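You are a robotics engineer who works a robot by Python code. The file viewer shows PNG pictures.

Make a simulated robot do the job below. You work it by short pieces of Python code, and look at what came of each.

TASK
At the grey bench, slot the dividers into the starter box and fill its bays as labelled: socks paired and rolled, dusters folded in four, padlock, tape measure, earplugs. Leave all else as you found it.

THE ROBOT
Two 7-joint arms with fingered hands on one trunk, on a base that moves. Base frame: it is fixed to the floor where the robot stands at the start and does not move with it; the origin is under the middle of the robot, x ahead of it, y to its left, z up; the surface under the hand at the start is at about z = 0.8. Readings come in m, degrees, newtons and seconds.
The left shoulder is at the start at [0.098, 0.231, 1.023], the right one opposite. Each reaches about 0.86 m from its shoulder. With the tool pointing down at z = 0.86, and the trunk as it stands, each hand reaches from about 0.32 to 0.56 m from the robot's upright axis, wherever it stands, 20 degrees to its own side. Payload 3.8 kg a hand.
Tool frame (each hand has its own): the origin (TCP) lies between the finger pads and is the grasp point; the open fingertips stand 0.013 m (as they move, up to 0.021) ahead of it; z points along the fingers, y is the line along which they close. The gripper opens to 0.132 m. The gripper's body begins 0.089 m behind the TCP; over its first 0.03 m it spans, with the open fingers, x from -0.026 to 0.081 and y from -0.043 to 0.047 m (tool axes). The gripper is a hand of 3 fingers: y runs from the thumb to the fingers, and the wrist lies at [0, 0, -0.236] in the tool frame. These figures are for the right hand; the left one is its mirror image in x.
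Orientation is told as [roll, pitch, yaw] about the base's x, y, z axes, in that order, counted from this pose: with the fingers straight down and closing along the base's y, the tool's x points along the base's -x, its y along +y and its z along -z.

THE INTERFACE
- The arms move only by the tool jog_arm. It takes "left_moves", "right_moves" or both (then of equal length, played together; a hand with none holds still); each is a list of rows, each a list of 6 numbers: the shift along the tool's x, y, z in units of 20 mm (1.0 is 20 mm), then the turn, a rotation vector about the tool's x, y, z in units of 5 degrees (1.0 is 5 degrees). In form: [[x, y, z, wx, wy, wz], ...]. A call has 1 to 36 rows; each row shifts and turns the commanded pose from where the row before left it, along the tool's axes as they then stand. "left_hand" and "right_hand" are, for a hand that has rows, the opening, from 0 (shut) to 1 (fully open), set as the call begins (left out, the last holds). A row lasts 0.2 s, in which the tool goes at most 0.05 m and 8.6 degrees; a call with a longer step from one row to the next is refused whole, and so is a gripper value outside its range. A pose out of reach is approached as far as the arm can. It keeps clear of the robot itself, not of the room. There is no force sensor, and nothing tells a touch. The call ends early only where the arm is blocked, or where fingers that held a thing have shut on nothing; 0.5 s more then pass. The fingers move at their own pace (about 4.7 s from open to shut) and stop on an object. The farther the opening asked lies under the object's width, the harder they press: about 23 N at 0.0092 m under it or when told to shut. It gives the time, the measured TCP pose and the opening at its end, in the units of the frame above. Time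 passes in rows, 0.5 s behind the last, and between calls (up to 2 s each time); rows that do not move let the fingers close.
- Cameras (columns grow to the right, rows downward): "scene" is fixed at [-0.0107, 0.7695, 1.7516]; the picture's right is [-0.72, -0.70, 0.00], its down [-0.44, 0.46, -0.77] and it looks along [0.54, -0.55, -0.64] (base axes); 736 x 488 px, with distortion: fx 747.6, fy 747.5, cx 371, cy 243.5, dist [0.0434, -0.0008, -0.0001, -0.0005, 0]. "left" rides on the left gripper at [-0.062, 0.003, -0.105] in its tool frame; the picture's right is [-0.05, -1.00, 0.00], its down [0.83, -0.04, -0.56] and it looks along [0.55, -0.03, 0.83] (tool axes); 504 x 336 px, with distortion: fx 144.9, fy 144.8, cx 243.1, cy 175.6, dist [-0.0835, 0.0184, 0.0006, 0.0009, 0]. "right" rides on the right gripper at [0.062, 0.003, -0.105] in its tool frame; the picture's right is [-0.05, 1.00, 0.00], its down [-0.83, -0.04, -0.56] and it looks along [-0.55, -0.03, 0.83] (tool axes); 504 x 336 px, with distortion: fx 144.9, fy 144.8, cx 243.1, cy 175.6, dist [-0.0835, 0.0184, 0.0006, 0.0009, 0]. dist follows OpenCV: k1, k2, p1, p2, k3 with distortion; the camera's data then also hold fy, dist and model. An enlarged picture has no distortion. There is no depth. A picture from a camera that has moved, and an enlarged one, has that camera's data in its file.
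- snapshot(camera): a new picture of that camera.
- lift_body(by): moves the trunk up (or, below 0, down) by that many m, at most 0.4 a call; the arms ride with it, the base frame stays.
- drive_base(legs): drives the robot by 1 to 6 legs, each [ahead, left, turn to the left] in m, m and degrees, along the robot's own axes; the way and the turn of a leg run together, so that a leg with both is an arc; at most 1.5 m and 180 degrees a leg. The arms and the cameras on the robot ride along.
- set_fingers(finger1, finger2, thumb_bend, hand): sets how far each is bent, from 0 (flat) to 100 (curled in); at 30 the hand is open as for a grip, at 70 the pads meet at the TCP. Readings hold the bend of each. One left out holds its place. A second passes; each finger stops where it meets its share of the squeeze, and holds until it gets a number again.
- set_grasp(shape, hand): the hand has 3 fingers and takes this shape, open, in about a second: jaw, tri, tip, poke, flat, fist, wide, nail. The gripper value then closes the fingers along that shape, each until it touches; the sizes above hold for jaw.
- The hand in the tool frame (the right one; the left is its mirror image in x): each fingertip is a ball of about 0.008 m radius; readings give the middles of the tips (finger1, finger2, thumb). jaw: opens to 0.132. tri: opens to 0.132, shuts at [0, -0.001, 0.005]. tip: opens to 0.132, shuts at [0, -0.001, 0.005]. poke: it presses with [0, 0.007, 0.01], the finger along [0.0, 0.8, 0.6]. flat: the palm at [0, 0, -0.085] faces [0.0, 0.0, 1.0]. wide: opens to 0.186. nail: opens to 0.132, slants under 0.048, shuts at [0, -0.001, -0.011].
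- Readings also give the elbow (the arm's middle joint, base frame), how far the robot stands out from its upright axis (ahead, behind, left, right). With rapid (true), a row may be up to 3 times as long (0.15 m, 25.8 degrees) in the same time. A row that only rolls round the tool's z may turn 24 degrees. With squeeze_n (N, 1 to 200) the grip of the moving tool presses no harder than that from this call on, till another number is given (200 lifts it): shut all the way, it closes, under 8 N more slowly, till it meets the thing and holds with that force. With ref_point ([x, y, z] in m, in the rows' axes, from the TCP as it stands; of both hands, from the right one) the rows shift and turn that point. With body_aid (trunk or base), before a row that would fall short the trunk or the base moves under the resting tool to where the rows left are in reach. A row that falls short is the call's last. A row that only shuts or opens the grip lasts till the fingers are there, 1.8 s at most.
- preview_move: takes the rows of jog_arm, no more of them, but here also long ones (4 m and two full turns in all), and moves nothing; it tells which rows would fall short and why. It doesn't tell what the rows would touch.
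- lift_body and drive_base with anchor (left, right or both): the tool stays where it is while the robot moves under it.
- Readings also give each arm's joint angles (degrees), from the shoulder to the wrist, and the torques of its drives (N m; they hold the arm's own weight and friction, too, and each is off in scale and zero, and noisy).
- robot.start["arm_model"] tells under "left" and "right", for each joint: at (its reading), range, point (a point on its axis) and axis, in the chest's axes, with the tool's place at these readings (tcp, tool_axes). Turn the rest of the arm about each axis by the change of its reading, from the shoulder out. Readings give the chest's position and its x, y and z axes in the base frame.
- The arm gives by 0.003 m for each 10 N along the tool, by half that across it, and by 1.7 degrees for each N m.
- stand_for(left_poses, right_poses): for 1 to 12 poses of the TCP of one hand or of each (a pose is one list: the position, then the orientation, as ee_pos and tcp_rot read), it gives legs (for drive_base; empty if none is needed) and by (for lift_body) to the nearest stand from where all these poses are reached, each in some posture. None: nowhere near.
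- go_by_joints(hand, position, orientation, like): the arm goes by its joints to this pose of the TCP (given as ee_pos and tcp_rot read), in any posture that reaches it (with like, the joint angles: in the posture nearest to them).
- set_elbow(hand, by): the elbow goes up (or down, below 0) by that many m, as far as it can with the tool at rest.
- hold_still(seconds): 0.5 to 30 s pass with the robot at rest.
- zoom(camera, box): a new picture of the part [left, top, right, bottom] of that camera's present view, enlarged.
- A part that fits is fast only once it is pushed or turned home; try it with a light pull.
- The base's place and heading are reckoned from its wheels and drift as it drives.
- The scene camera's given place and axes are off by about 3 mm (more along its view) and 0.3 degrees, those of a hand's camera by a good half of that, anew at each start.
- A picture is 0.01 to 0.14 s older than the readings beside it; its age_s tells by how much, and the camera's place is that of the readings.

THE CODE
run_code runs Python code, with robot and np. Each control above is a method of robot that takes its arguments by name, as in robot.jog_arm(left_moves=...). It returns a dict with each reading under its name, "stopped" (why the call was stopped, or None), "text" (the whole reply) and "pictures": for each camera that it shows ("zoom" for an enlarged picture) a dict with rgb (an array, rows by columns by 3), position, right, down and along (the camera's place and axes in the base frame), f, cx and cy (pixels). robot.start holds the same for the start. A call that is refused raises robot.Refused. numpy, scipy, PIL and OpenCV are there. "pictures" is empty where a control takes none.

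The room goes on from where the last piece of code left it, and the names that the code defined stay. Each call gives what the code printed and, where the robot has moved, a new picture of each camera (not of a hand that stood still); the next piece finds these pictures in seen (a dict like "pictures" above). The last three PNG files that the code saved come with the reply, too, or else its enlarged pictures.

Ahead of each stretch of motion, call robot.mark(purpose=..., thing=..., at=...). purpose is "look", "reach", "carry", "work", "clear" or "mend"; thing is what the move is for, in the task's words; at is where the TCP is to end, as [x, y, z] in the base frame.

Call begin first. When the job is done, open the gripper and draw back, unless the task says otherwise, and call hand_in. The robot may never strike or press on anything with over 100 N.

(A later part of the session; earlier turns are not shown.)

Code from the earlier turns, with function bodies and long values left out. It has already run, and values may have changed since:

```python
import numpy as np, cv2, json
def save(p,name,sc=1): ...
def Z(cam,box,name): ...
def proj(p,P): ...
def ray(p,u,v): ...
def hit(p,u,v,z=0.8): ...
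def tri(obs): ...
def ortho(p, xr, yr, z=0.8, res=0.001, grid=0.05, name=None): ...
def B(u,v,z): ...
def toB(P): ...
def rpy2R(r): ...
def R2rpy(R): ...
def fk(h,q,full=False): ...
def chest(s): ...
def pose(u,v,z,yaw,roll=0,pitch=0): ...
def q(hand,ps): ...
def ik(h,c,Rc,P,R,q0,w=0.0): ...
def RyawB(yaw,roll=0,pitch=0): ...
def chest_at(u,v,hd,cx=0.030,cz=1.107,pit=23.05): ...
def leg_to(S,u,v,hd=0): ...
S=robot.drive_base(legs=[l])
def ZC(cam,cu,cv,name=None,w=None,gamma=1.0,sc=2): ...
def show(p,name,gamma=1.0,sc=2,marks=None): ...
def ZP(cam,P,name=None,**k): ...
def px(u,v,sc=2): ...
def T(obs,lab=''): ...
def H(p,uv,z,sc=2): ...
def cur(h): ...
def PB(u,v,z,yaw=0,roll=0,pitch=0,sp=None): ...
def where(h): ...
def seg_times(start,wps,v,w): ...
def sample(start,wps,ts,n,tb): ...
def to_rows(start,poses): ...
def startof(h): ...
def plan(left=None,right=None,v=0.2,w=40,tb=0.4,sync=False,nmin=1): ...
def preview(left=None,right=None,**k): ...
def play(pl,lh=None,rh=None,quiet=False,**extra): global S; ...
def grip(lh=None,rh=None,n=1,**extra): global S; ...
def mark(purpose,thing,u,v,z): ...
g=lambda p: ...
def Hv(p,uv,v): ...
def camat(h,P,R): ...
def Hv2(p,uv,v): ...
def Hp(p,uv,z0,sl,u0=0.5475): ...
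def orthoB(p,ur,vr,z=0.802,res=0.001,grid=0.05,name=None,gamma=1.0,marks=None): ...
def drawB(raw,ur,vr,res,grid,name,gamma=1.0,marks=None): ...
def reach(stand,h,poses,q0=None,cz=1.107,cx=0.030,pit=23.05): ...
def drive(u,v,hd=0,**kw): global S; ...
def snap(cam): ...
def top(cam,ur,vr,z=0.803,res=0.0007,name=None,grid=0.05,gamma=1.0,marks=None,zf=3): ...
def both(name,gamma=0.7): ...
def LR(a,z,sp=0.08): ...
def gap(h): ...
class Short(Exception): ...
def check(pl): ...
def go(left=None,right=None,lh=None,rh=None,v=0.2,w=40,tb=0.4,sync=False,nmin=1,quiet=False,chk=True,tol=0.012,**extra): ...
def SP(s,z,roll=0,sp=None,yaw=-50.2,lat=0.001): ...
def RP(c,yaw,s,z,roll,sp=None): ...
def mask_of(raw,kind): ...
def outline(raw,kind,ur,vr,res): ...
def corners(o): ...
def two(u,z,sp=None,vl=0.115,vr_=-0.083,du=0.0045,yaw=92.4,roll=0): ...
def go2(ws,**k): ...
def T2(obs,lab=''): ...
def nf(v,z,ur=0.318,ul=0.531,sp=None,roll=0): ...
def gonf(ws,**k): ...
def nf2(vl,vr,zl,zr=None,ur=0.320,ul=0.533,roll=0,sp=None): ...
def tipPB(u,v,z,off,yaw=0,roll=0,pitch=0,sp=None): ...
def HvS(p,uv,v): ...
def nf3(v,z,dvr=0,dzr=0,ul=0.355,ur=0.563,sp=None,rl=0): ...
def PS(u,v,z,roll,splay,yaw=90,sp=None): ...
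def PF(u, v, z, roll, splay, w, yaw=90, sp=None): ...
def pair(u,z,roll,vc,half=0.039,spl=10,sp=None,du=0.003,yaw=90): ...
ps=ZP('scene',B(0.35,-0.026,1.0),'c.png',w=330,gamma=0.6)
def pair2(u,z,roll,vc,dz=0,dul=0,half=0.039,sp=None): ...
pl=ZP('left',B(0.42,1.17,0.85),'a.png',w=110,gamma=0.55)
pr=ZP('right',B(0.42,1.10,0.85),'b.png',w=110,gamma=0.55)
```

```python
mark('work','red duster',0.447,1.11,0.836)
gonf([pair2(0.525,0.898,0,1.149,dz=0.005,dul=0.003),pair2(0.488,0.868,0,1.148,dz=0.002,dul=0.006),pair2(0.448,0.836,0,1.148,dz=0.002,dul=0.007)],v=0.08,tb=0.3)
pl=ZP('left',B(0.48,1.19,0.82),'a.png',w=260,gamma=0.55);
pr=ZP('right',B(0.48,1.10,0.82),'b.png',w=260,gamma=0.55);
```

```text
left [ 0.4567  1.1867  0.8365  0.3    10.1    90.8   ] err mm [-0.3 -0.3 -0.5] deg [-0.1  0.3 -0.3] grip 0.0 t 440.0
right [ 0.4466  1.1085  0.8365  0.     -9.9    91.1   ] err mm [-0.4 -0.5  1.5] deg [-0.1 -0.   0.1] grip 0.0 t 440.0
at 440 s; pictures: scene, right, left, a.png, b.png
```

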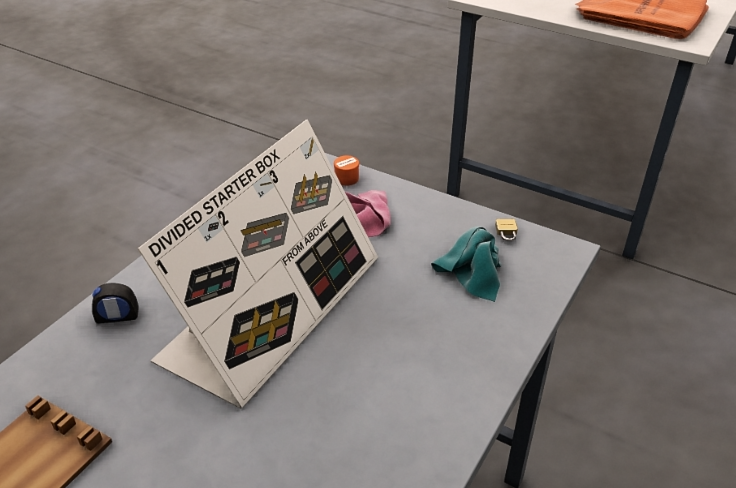

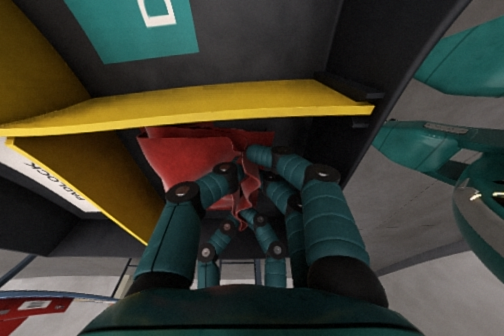

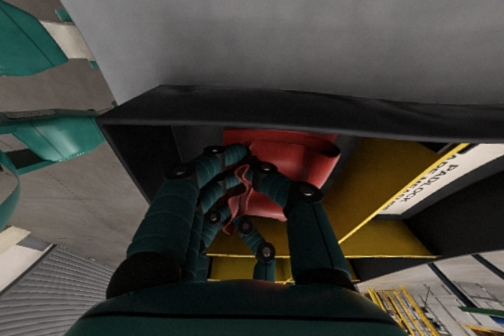

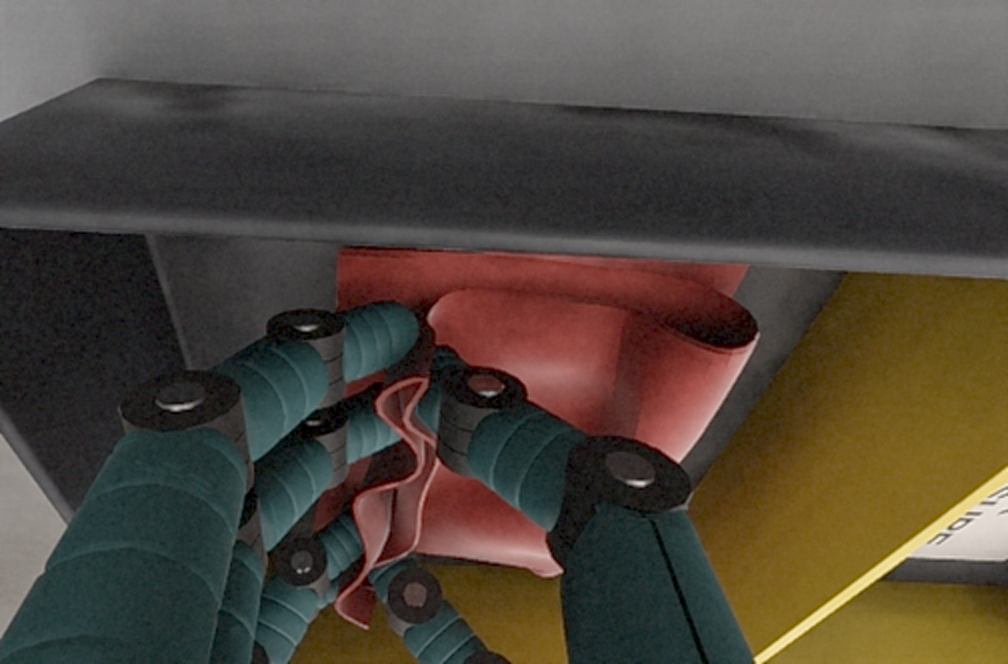

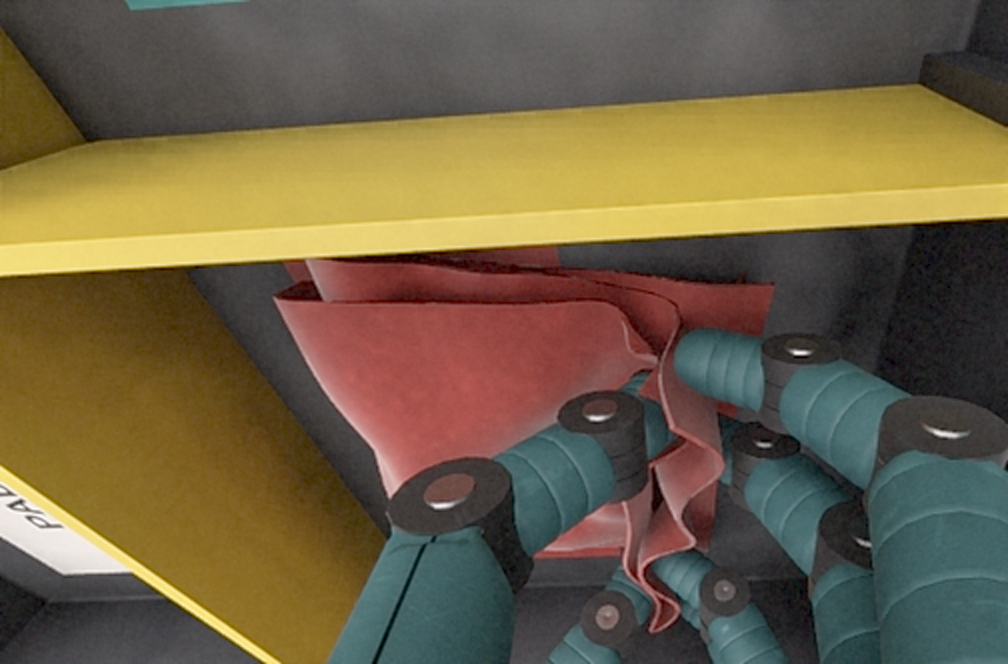

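```python
mark('clear','red duster',0.44,1.11,0.96)
grip(lh=0.1,rh=0.1)
gonf([pair2(0.439,0.841,3,1.148,dul=0.003,sp=0.04),pair2(0.426,0.856,8,1.148,dul=0.0,sp=0.05),pair2(0.418,0.885,8,1.148,sp=0.1),pair2(0.45,0.97,0,1.148,half=0.06)],v=0.15,tb=0.2)
r=top('left',(0.35,0.62),(1.0,1.28),z=0.815,res=0.0004,name='tl.png',grid=0.05,gamma=0.7)
r=top('right',(0.35,0.62),(1.0,1.28),z=0.815,res=0.0004,name='tr.png',grid=0.05,gamma=0.7)
```

```text
left [ 0.4569  1.1871  0.8364  0.3    10.1    90.8   ] grip 0.0143 [66.0, 66.0, 66.0] None
right [ 0.4468  1.1087  0.8366  0.     -9.9    91.1   ] grip 0.0143 [66.0, 66.0, 65.0] None
left [ 0.4518  1.2085  0.9692  0.1     9.8    91.    ] err mm [-0.2  0.5 -0.8] deg [ 0.2  0.1 -0. ] grip 0.014 t 443.8
right [  0.4489   1.0883   0.9705  -0.1    -10.1     91.1   ] err mm [-0.1  0.3  0.5] deg [ 0.1 -0.1  0.1] grip 0.0143 t 443.8
at 444 s; pictures: scene, right, left, tl.png, tr.png
```

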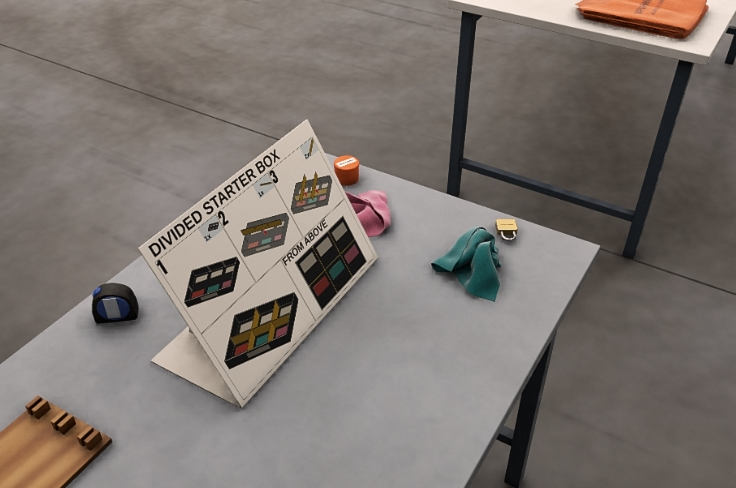

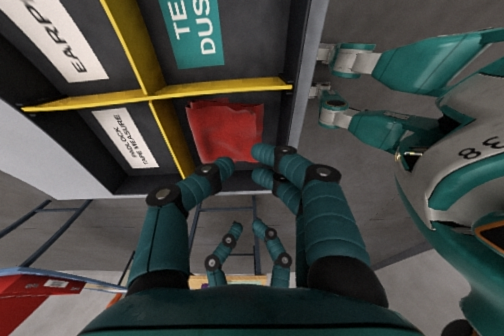

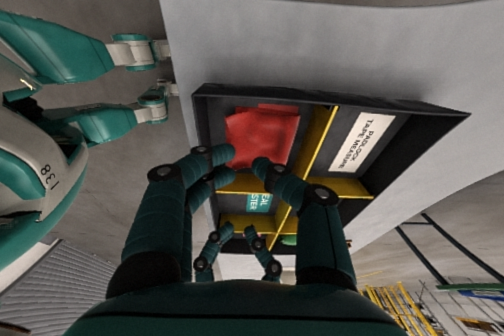

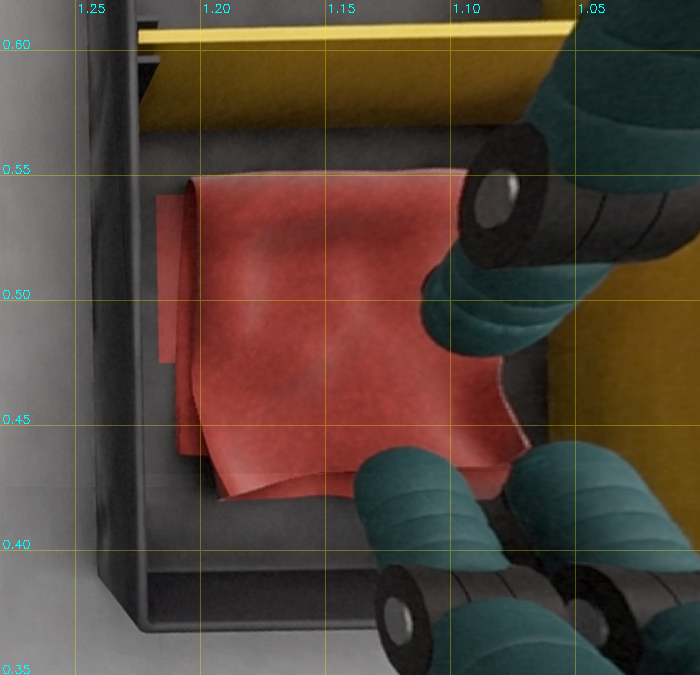

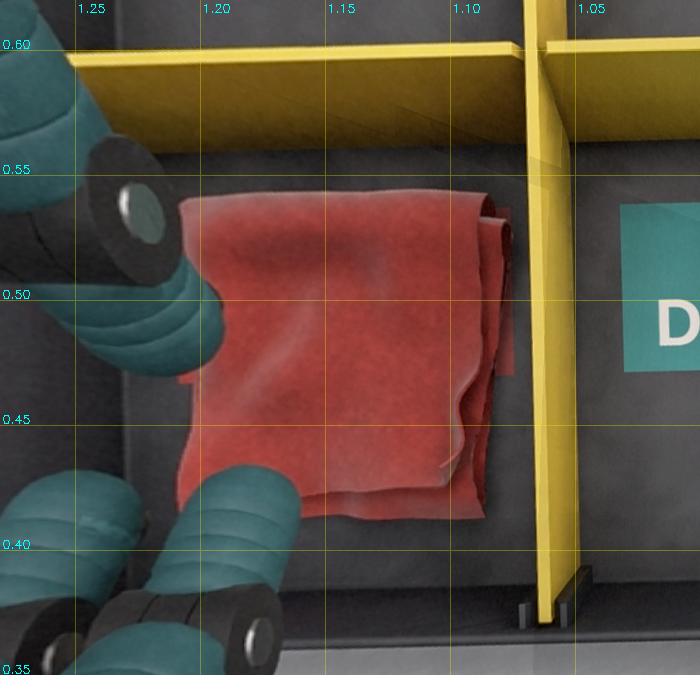

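```python
psT=ZP('scene',B(0.55,-0.27,0.82),'c.png',w=125,gamma=0.65);
r=top('scene',(0.42,0.70),(-0.46,-0.14),z=0.805,res=0.0004,name='ts.png',grid=0.05,gamma=0.7)
psP=ZP('scene',B(0.86,-0.29,0.82),'p.png',w=125,gamma=0.8);
```

```text
at 444 s; pictures: c.png, ts.png, p.png
```

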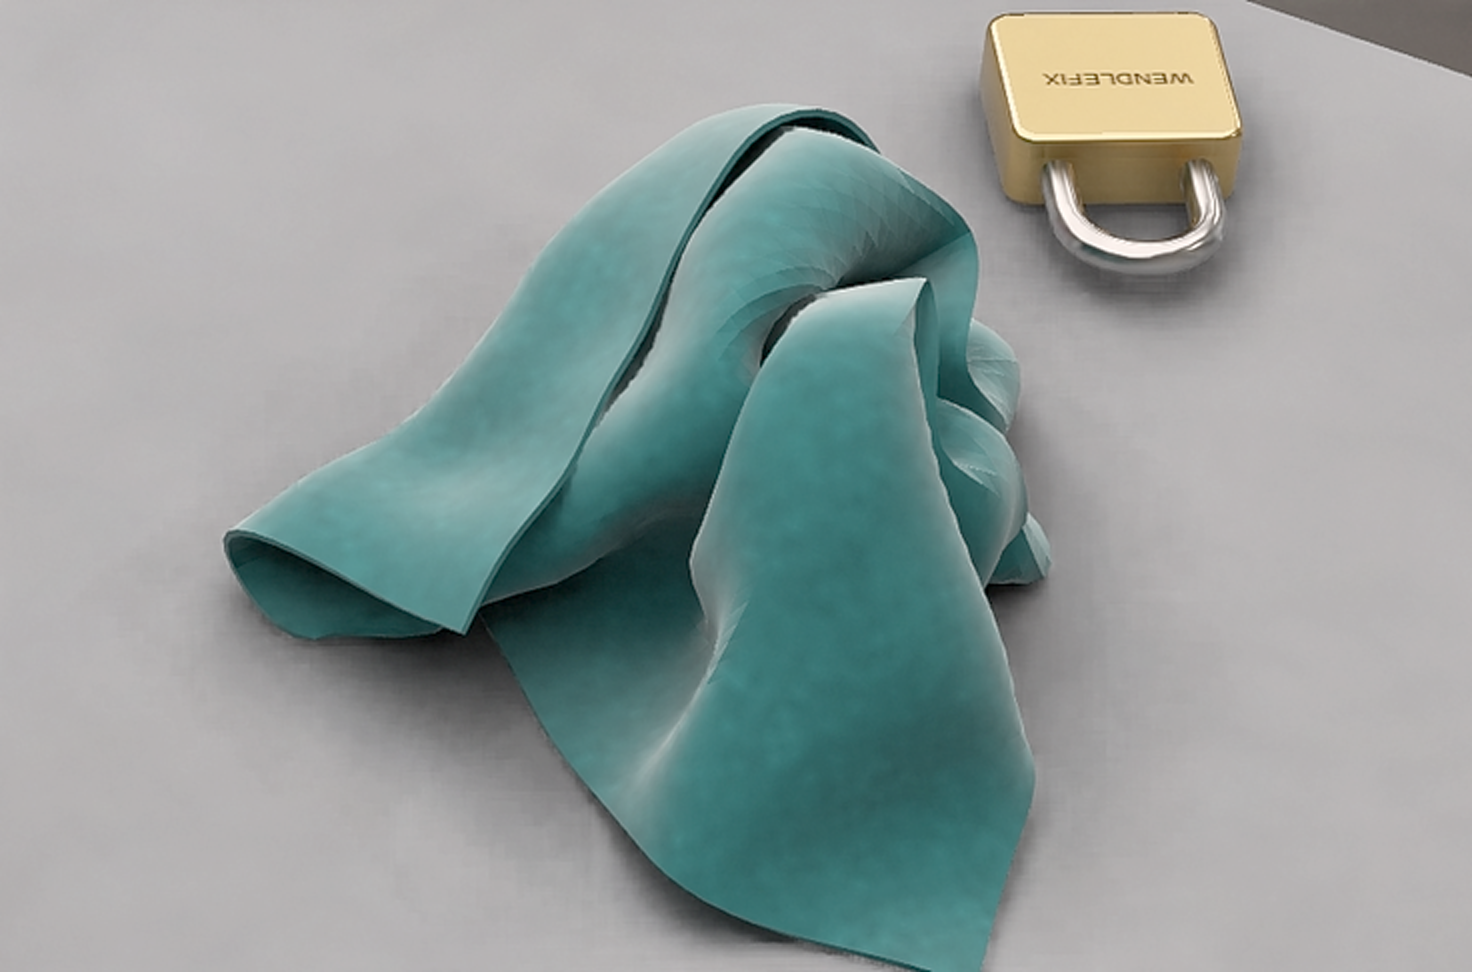

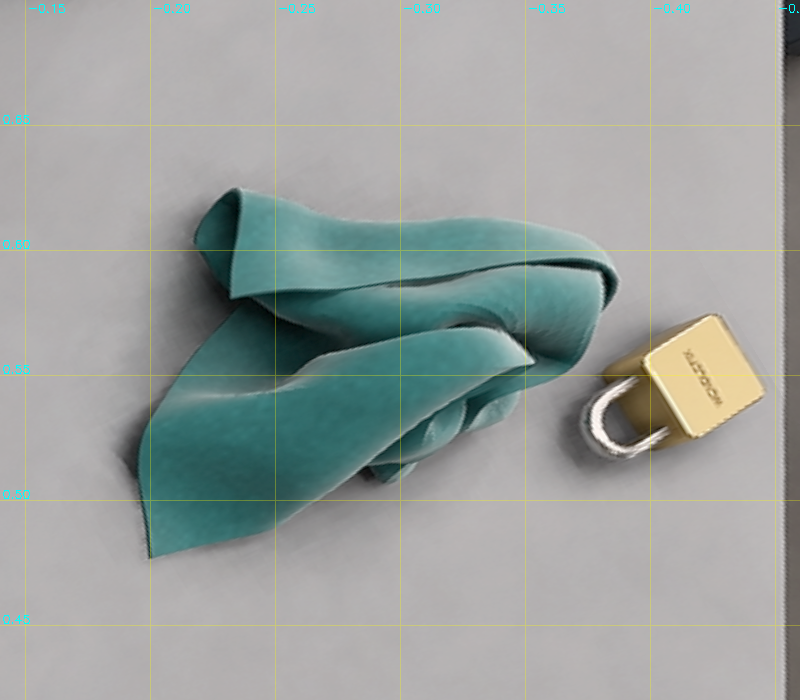

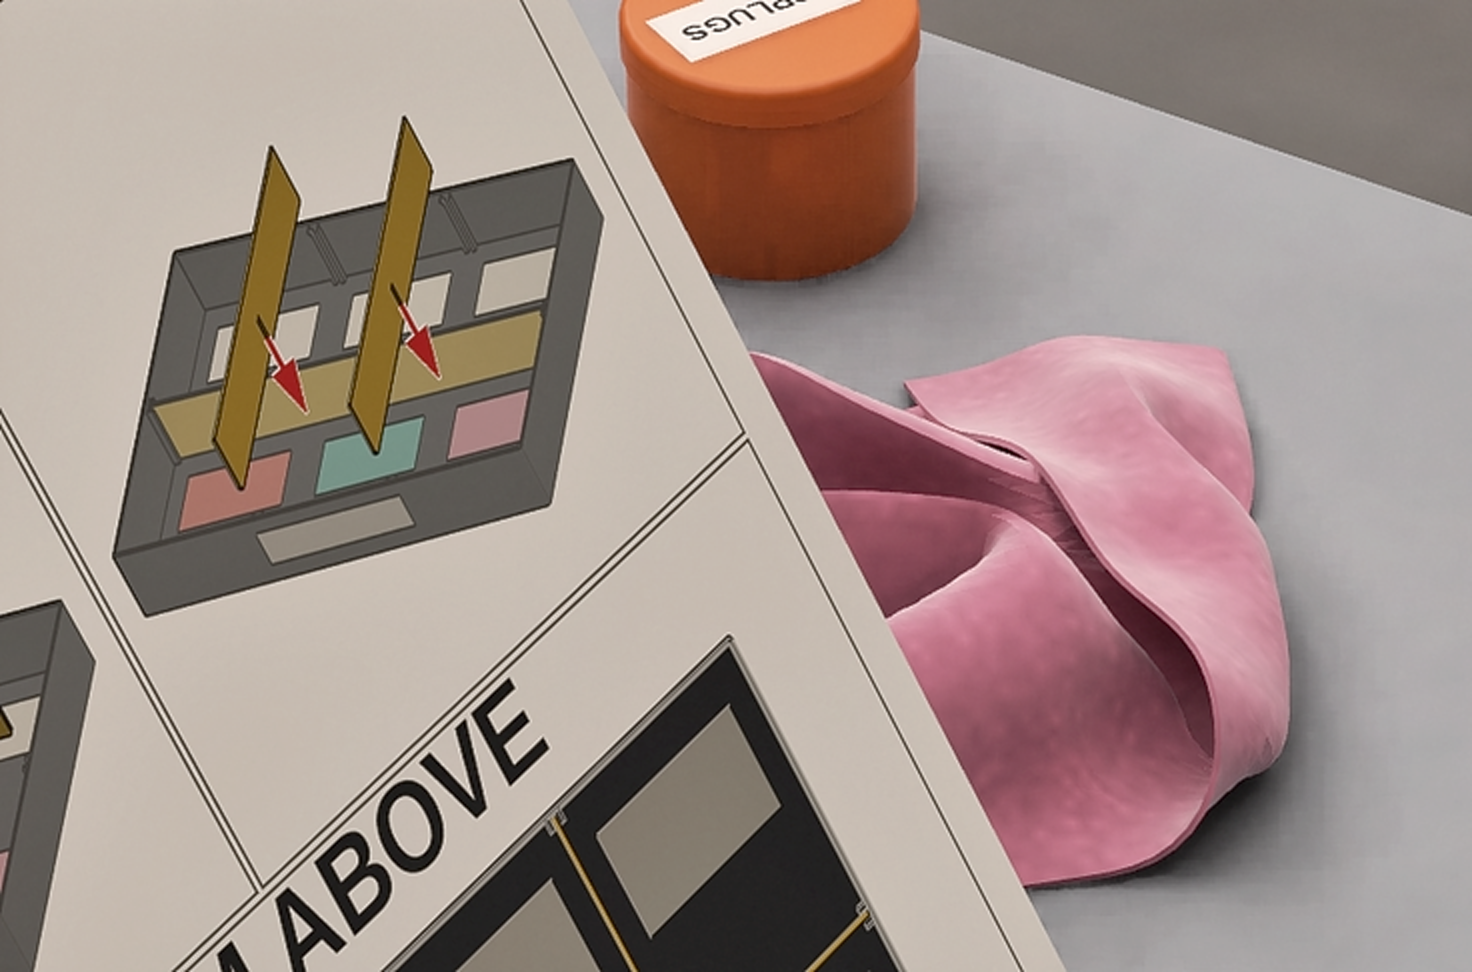

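```python
for st in [(0.0,-0.14,0),(0.0,-0.08,0),(0.04,-0.08,0)]:
    print(st)
    print(' R',reach(st,'right',[PB(0.585,-0.19,0.85,0,roll=-45),PB(0.585,-0.23,0.825,0,roll=-45),PB(0.585,-0.23,0.825,15,roll=-45),PB(0.47,st[1]-0.05,1.17,90),PB(0.345,st[1],1.075,0),PB(0.345,st[1]+0.16,0.875,0),PB(0.345,st[1]+0.03,0.824,0,roll=30)]))
    print(' L',reach(st,'left',[PB(0.47,st[1]+0.10,0.93,90,pitch=72),PB(0.47,st[1]+0.01,0.93,90,pitch=72),PB(0.565,st[1],1.075,0,pitch=-8),PB(0.565,st[1]+0.16,0.875,0,pitch=-8),PB(0.565,st[1]+0.03,0.824,0,roll=30,pitch=-8)]))
```

```text
(0.0, -0.14, 0)
 R [(2, 0, [114, -7, -106, 11, 84, -107, -52]), (8, 1, [110, -8, -145, 4, 120, -103, -57]), (32, 5, [110, -10, -145, 4, 115, -97, -66]), (0, 0, [153, 49, -95, 78, 130, -99, -119]), (0, 0, [167, 47, -110, 110, 141, -70, -14]), (0, 0, [149, 10, -111, 91, 129, -53, 0]), (0, 0, [119, 51, -107, 129, 70, -32, 22])]
 L [(0, 0, [81, 81, -73, 106, -12, 42, -8]), (0, 0, [89, 70, -78, 109, -15, 29, -1]), (0, 0, [141, 37, -95, 69, -64, 87, -31]), (0, 0, [124, 59, -105, 95, -80, 65, -31]), (0, 0, [123, 14, -111, 59, -81, 88, -21])]
(0.0, -0.08, 0)
 R [(0, 0, [119, 13, -112, 45, 93, -103, -37]), (0, 0, [117, 19, -113, 53, 92, -99, -34]), (0, 0, [120, 24, -115, 70, 85, -93, -35]), (0, 0, [139, 47, -70, 78, 117, -111, -111]), (0, 0, [150, 49, -89, 111, 129, -82, -2]), (0, 0, [137, 13, -98, 91, 112, -65, 9]), (0, 0, [111, 53, -98, 130, 71, -39, 17])]
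 L [(0, 0, [81, 81, -73, 106, -12, 42, -8]), (0, 0, [89, 70, -78, 109, -15, 29, -1]), (0, 0, [141, 37, -95, 69, -64, 87, -31]), (0, 0, [124, 59, -105, 95, -80, 65, -31]), (0, 0, [123, 14, -111, 59, -81, 88, -21])]
(0.04, -0.08, 0)
 R [(0, 0, [122, 18, -113, 62, 97, -102, -26]), (0, 0, [120, 23, -115, 68, 95, -98, -24]), (0, 0, [123, 26, -116, 82, 87, -92, -27]), (0, 0, [139, 50, -68, 88, 120, -110, -104]), (0, 0, [155, 50, -90, 117, 132, -78, 3]), (0, 0, [140, 12, -98, 97, 113, -62, 15]), (0, 0, [110, 52, -98, 137, 62, -43, 29])]
 L [(0, 0, [81, 86, -76, 116, -8, 37, -12]), (0, 0, [90, 74, -82, 118, -12, 23, -5]), (0, 0, [148, 41, -102, 80, -58, 81, -27]), (0, 0, [132, 61, -115, 105, -79, 58, -25]), (0, 0, [129, 15, -117, 71, -75, 83, -13])]
at 444 s; pictures: none, as the robot has not moved
```

```python
mark('reach','teal duster',0.585,-0.225,0.825)
drive(0.0,-0.08,0)
print(where('left'),where('right'))
go(left=[PB(0.46,0.10,0.955,90,pitch=40),PB(0.46,0.12,0.94,90,pitch=62)],right=[PB(0.54,-0.16,0.93,45,roll=-20),PB(0.585,-0.165,0.865,0,roll=-45)],lh=0.25,rh=0.25,v=0.15,sync=True)
pr=ZP('right',B(0.59,-0.235,0.815),'b.png',w=110,gamma=0.65);
pl=ZP('left',B(0.59,-0.235,0.815),'a.png',w=84,gamma=0.65);
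ps=ZP('scene',B(0.59,-0.235,0.82),'c.png',w=125,gamma=0.65);
```

```text
base [-0.0014 -0.0787] 0.1 None t 454.7
[ 0.4715 -0.0312  0.9693  0.1     9.8    90.6   ] [  0.4677  -0.1512   0.9708  -0.1    -10.1     90.7   ]
left [ 0.4605  0.12    0.9397  0.1    62.1    90.1   ] err mm [ 0.5 -0.  -0.3] deg [-0.1  0.   0. ] grip 0.0332 t 458.0
right [  0.5848  -0.1647   0.8645 -45.1      0.2     -0.1   ] err mm [-0.2  0.3 -0.5] deg [-0.1  0.2 -0.1] grip 0.0332 t 458.0
at 458 s; pictures: scene, right, left, b.png, a.png, c.png
```

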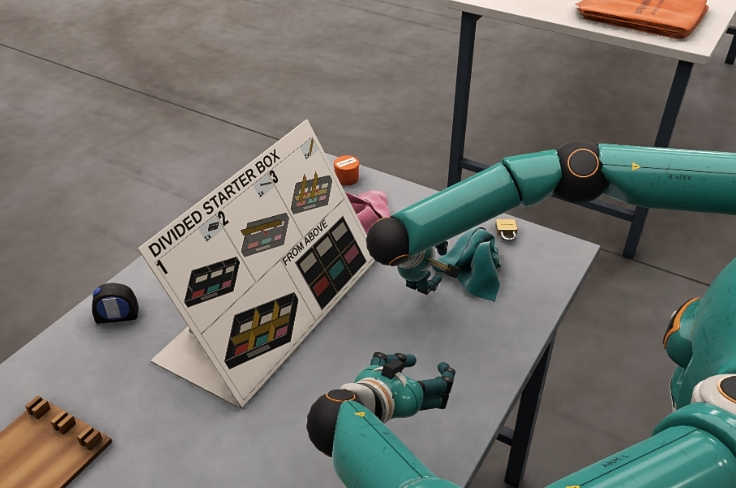

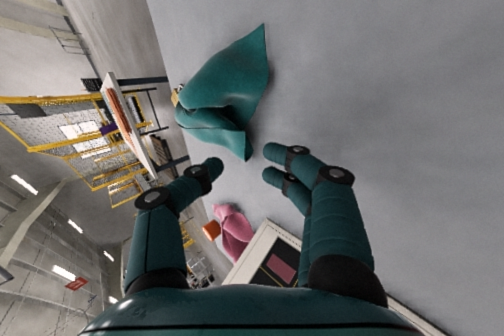

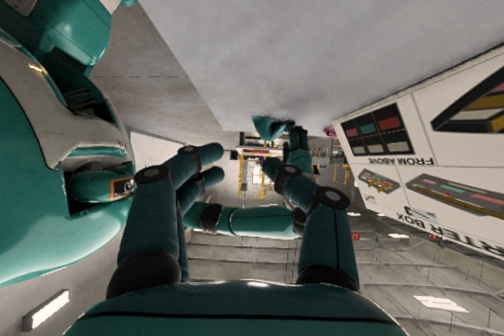

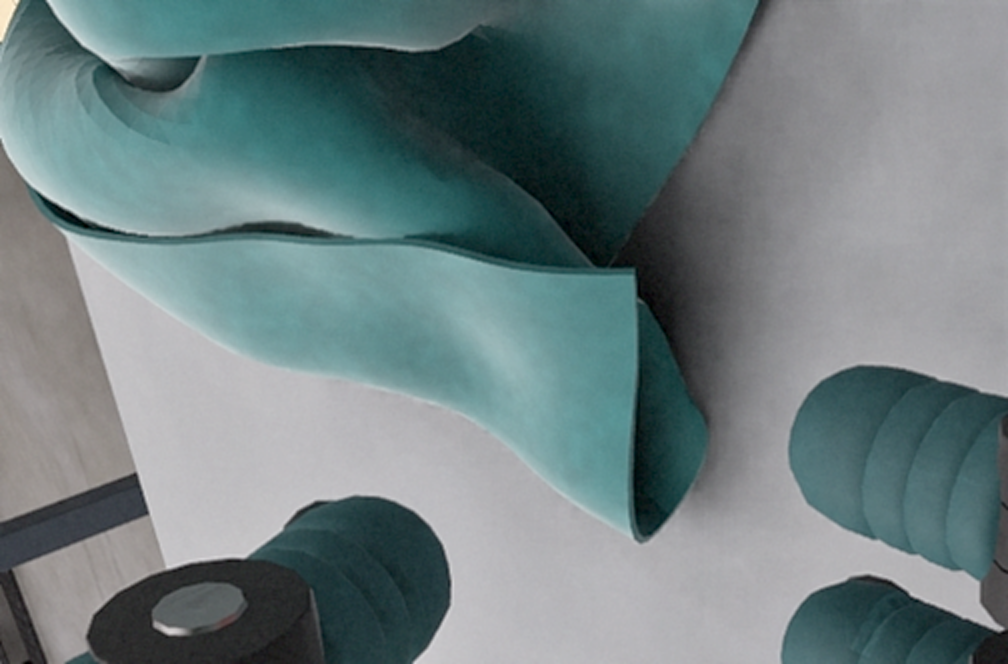

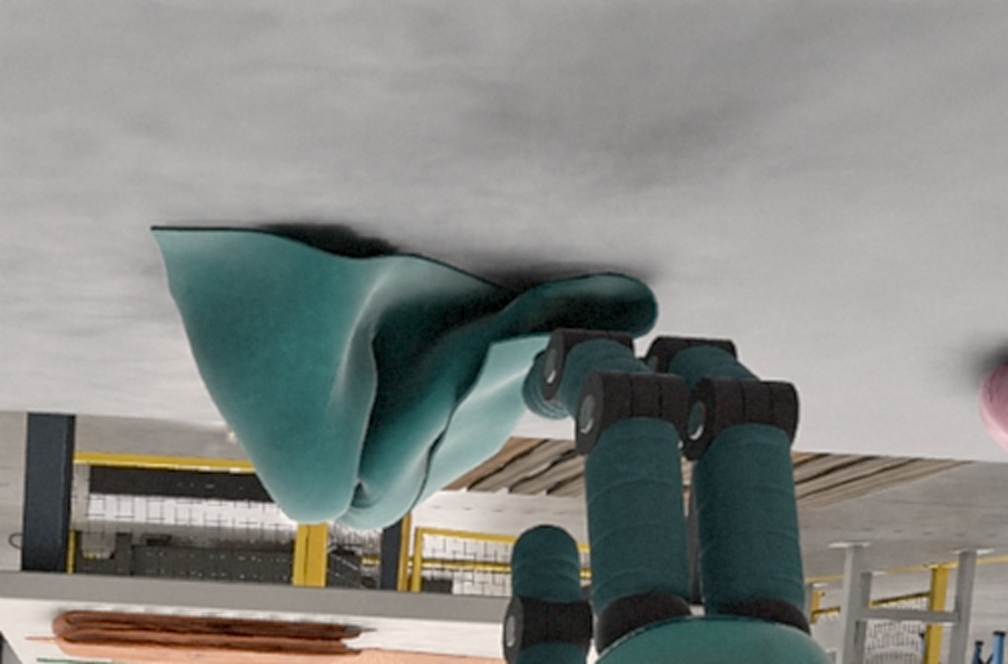

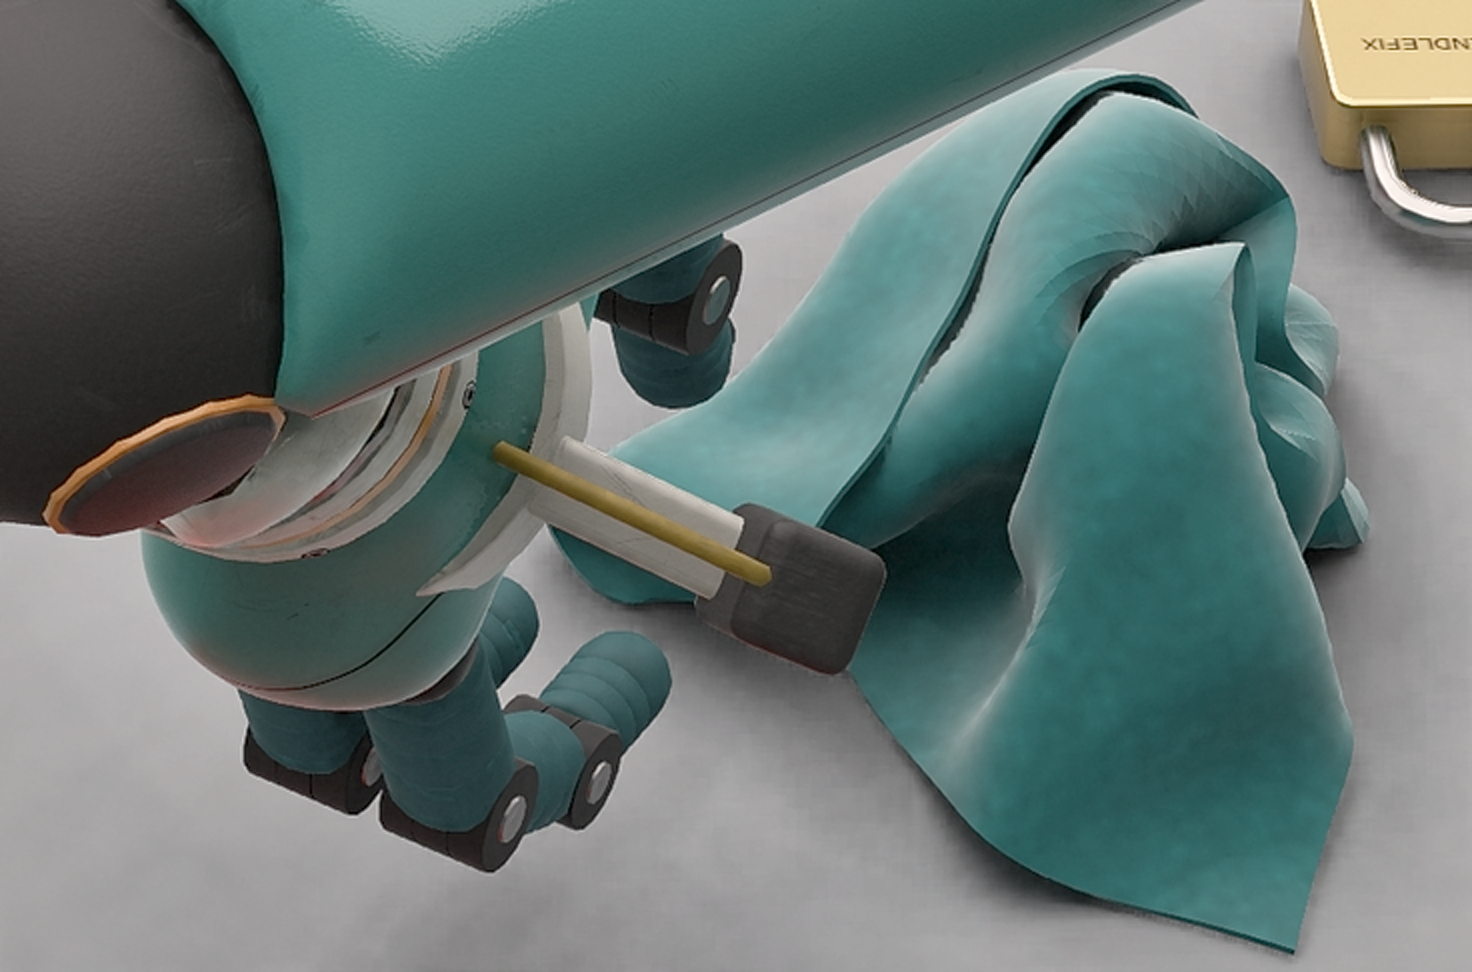

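```python
T2([(psT,467,632),(pr,635,270),(pl,492,342)],'P1')
T2([(psT,467,632),(pr,635,270)],'P1 sr')
T2([(psT,227,540),(pr,641,541),(pl,656,310)],'fold')
T2([(psT,312,638),(pr,708,428),(pl,612,273)],'lower lip')
T2([(psT,570,475),(pr,420,240)],'edge')
T2([(ps,1295,952),(pl,152,228)],'P2')
```

```text
P1 [ 0.5761 -0.2123  0.818 ] [array([-14.3,  10.6]), array([-16.2,  11.8]), array([-10.6,  -1.8])]
P1 sr [0.4754 0.0191 1.0446] [array([-11.1,   2.9]), array([nan, nan])]
fold [ 0.6277 -0.2284  0.8027] [array([-16.8,   8.4]), array([-11.7,   3.5]), array([-9.2, -1.4])]
lower lip [ 0.6085 -0.2196  0.7959] [array([-20.6,  10.9]), array([-14.7,   9.1]), array([-14.1,  -1.6])]
edge [ 0.5877 -0.2894  0.7925] [array([2.6, 1.9]), array([-0.5,  2.6])]
P2 [ 0.4839 -0.2146  0.7916] [array([-7.3, -5.9]), array([-4.8, -2.4])]
at 458 s; pictures: none, as the robot has not moved
```

```python
a=T2([(pr,635,270),(pl,492,342)],'P1')
T2([(pr,641,541),(pl,656,310)],'fold')
T2([(pr,708,428),(pl,612,273)],'lower lip')
r=top('right',(0.45,0.66),(-0.32,-0.14),z=0.802,res=0.0003,name='tr.png',grid=0.02,gamma=0.7)
print('scene P2',H(ps,(1295,952),0.802),'left P2',H(pl,(152,228),0.802))
print('scene P1 at z',H(psT,(467,632),0.825))
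# right fingertips as the scene camera sees them
p_,R_=S['right_ee_pos'],PB(0,0,0,0,roll=-45)[1]
for t,uv in zip(S['right_fingertips'],[(637,668),(505,610),(675,372)]):
    P=toB(np.array(p_)+R_@np.array(t)); print(P,H(ps,uv,P[2]))
```

```text
P1 [ 0.5752 -0.2033  0.8204] [array([ 1.1, 17.2]), array([-7.9, -1.5])]
fold [ 0.6279 -0.2227  0.8034] [array([-1.5,  9.8]), array([-5.2, -2.8])]
lower lip [ 0.6088 -0.2126  0.797 ] [array([-0.9, 16.9]), array([-9.2, -3.3])]
scene P2 [ 0.4773 -0.2029  0.802 ] left P2 [ 0.4848 -0.1849  0.802 ]
scene P1 at z [ 0.5713 -0.2119  0.825 ]
[ 0.5731 -0.1501  0.8429] [ 0.5754 -0.1667  0.8429]
[ 0.5968 -0.1508  0.8436] [ 0.5986 -0.1672  0.8436]
[ 0.5846 -0.1847  0.8796] [ 0.5847 -0.1926  0.8796]
at 458 s; pictures: tr.png
```

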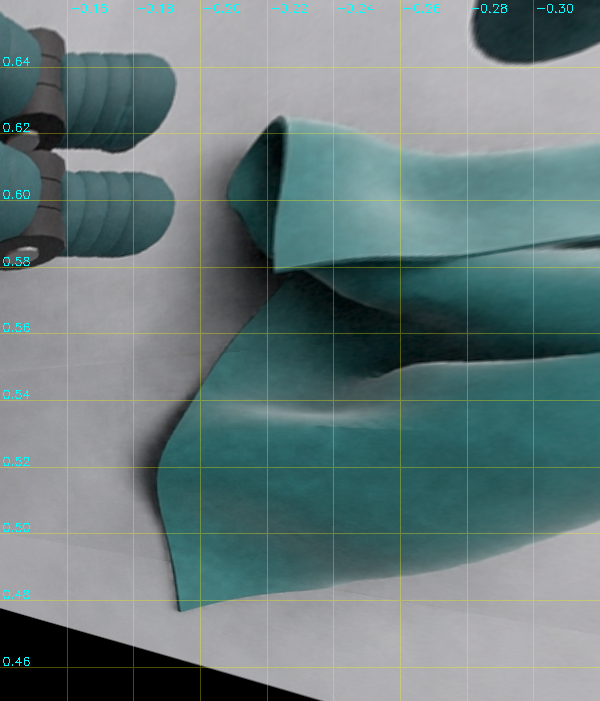

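```python
mark('reach','teal duster',0.584,-0.219,0.829)
go(right=[PF(0.584,-0.180,0.815,-42,0,0.033,yaw=0),PF(0.584,-0.218,0.8125,-42,0,0.033,yaw=0,sp=0.05)],v=0.1,tb=0.2)
pr=ZP('right',B(0.585,-0.22,0.82),'b.png',w=130,gamma=0.65);
pl=ZP('left',B(0.585,-0.22,0.82),'a.png',w=60,gamma=0.65);
```

```text
right [  0.584   -0.233    0.8325 -42.1     -0.2      0.1   ] err mm [-0.  -0.1 -0.1] deg [-0.1 -0.2  0.1] grip 0.0332 t 459.8
at 460 s; pictures: scene, right, b.png, a.png
```

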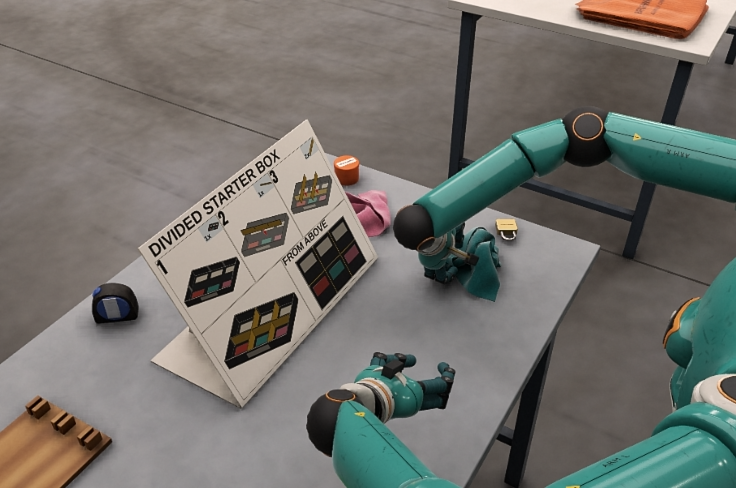

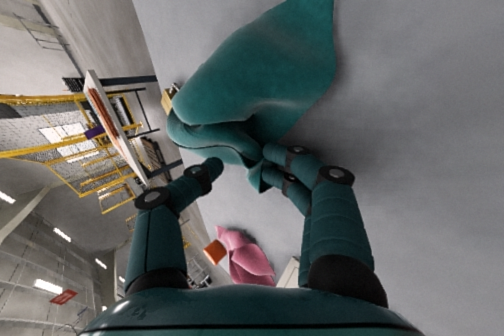

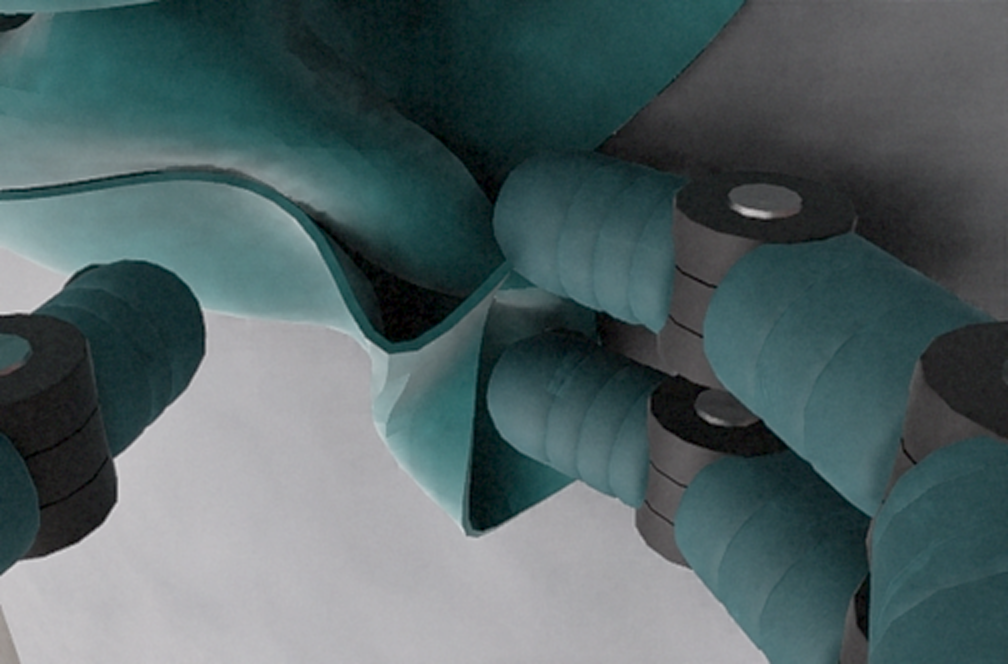

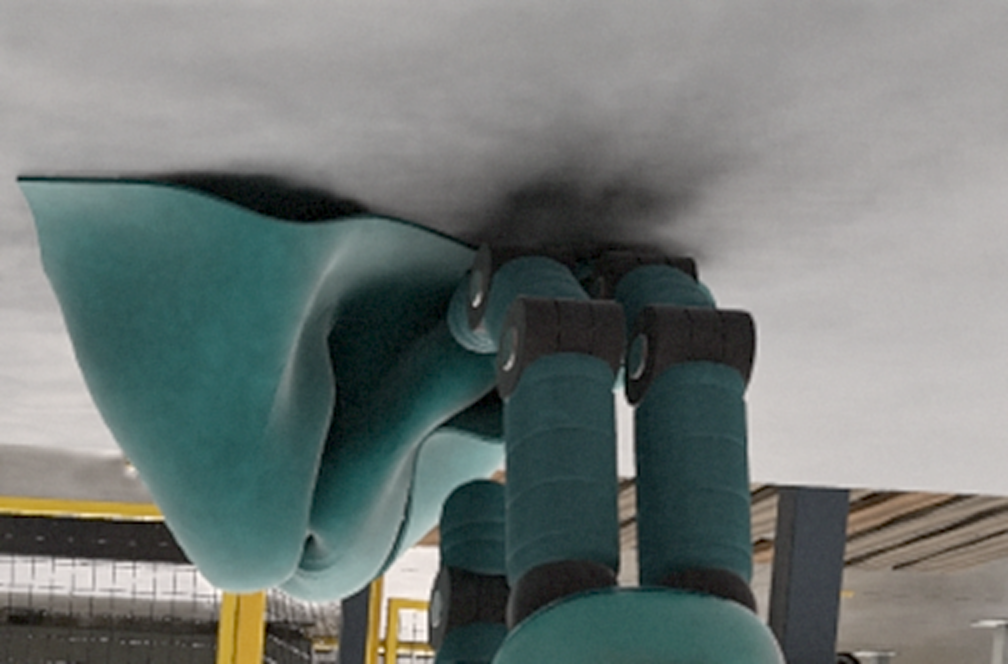

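```python
go(right=[PB(0.585,-0.235,0.8305,0,roll=-42)],rh=0,v=0.01,nmin=7)
print(gap('right'))
mark('work','teal duster',0.57,-0.21,0.89)
go(right=[PB(0.575,-0.215,0.89,10,roll=-30)],v=0.1)
print(gap('right'))
pr=ZP('right',B(0.575,-0.22,0.88),'b.png',w=150,gamma=0.65);
pl=ZP('left',B(0.575,-0.22,0.86),'a.png',w=70,gamma=0.65);
```

```text
right [  0.585   -0.2343   0.8304 -42.1     -0.1      0.1   ] err mm [-0.   0.7 -0.1] deg [-0.1 -0.1  0.1] grip 0.0 t 463.2
[0.0162 0.016 ]
right [  0.5746  -0.2142   0.8897 -30.1     -0.1     10.    ] err mm [-0.4  0.8 -0.3] deg [-0.1 -0.1 -0. ] grip 0.0 t 464.7
[0.0162 0.016 ]
at 465 s; pictures: scene, right, b.png, a.png
```

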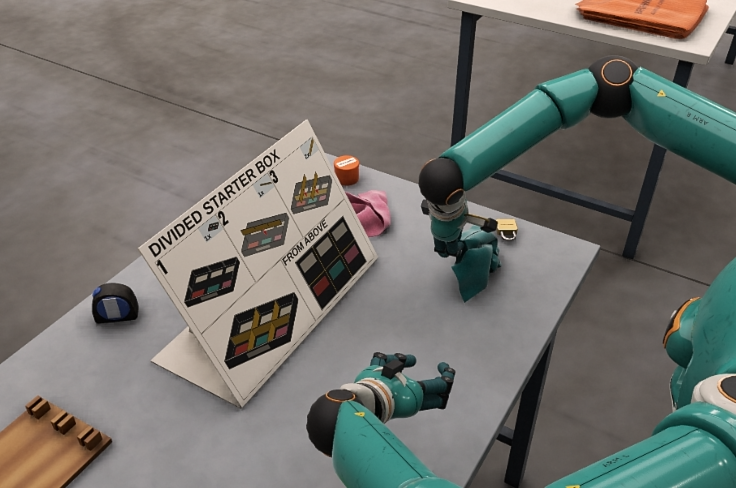

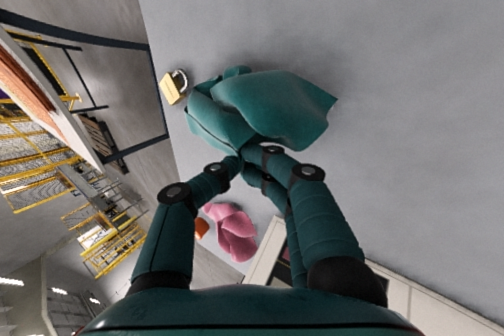

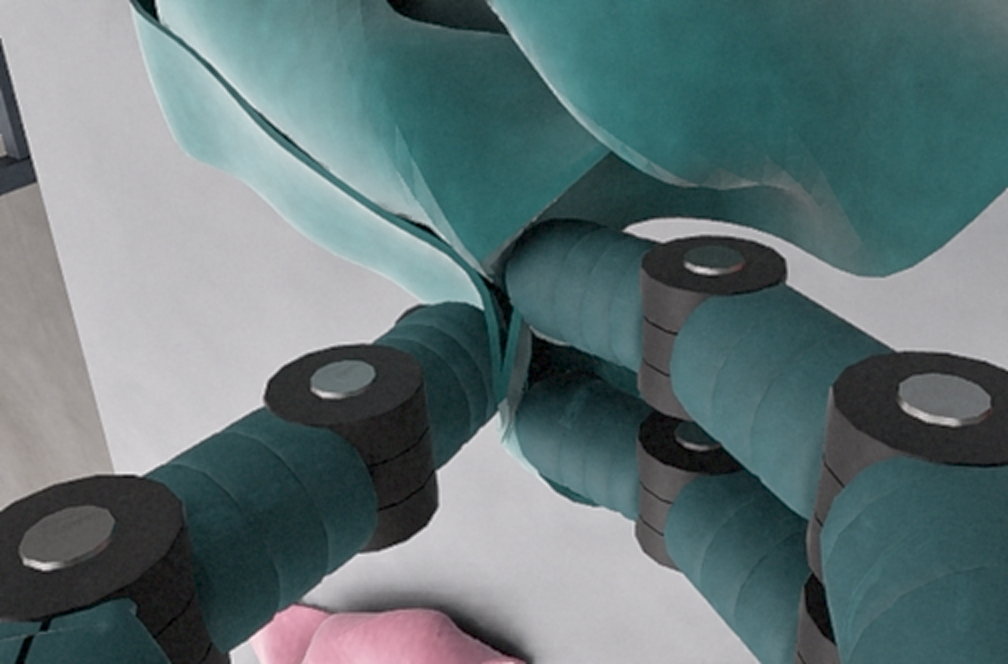

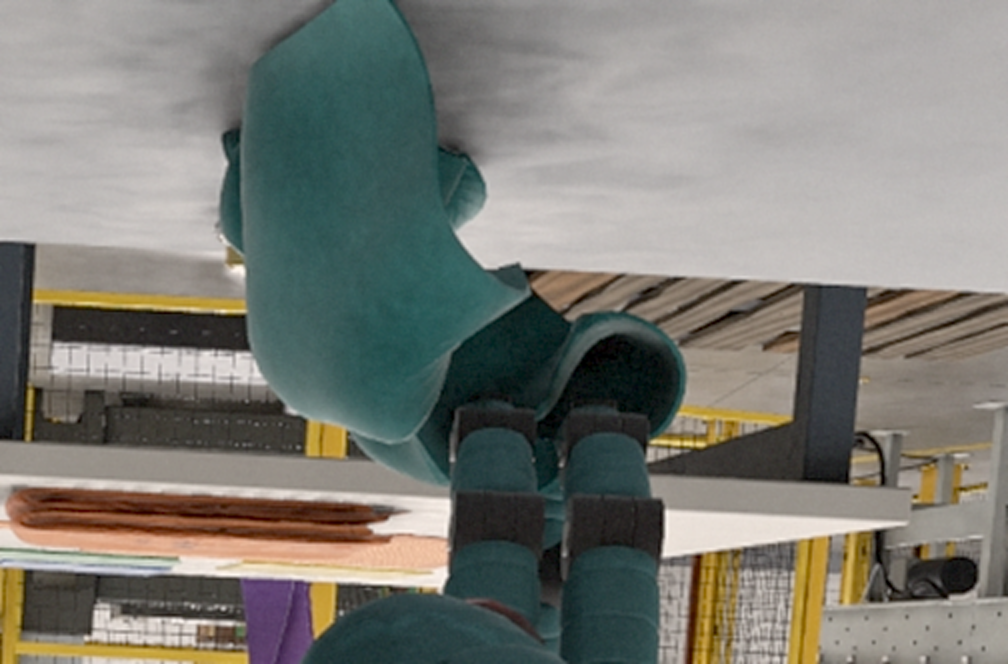

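```python
mark('work','teal duster',0.47,-0.13,1.15)
go(right=[PB(0.53,-0.17,1.02,45,roll=-15),PB(0.48,-0.13,1.15,80,roll=-8)],v=0.18)
print(gap('right'))
ps=ZP('scene',B(0.48,-0.14,0.99),'c.png',w=300,gamma=0.65);
pl=ZP('left',B(0.48,-0.13,0.97),'a.png',w=200,gamma=0.65);
pr=ZP('right',B(0.48,-0.13,0.92),'b.png',w=170,gamma=0.65);
```

```text
right [ 0.4798 -0.1295  1.15   -7.9     0.1    80.2   ] err mm [-0.2  0.5  0. ] deg [-0.1  0.1  0.2] grip 0.0 t 467.6
[0.0163 0.0161]
at 469 s; pictures: scene, right, c.png, a.png, b.png
```

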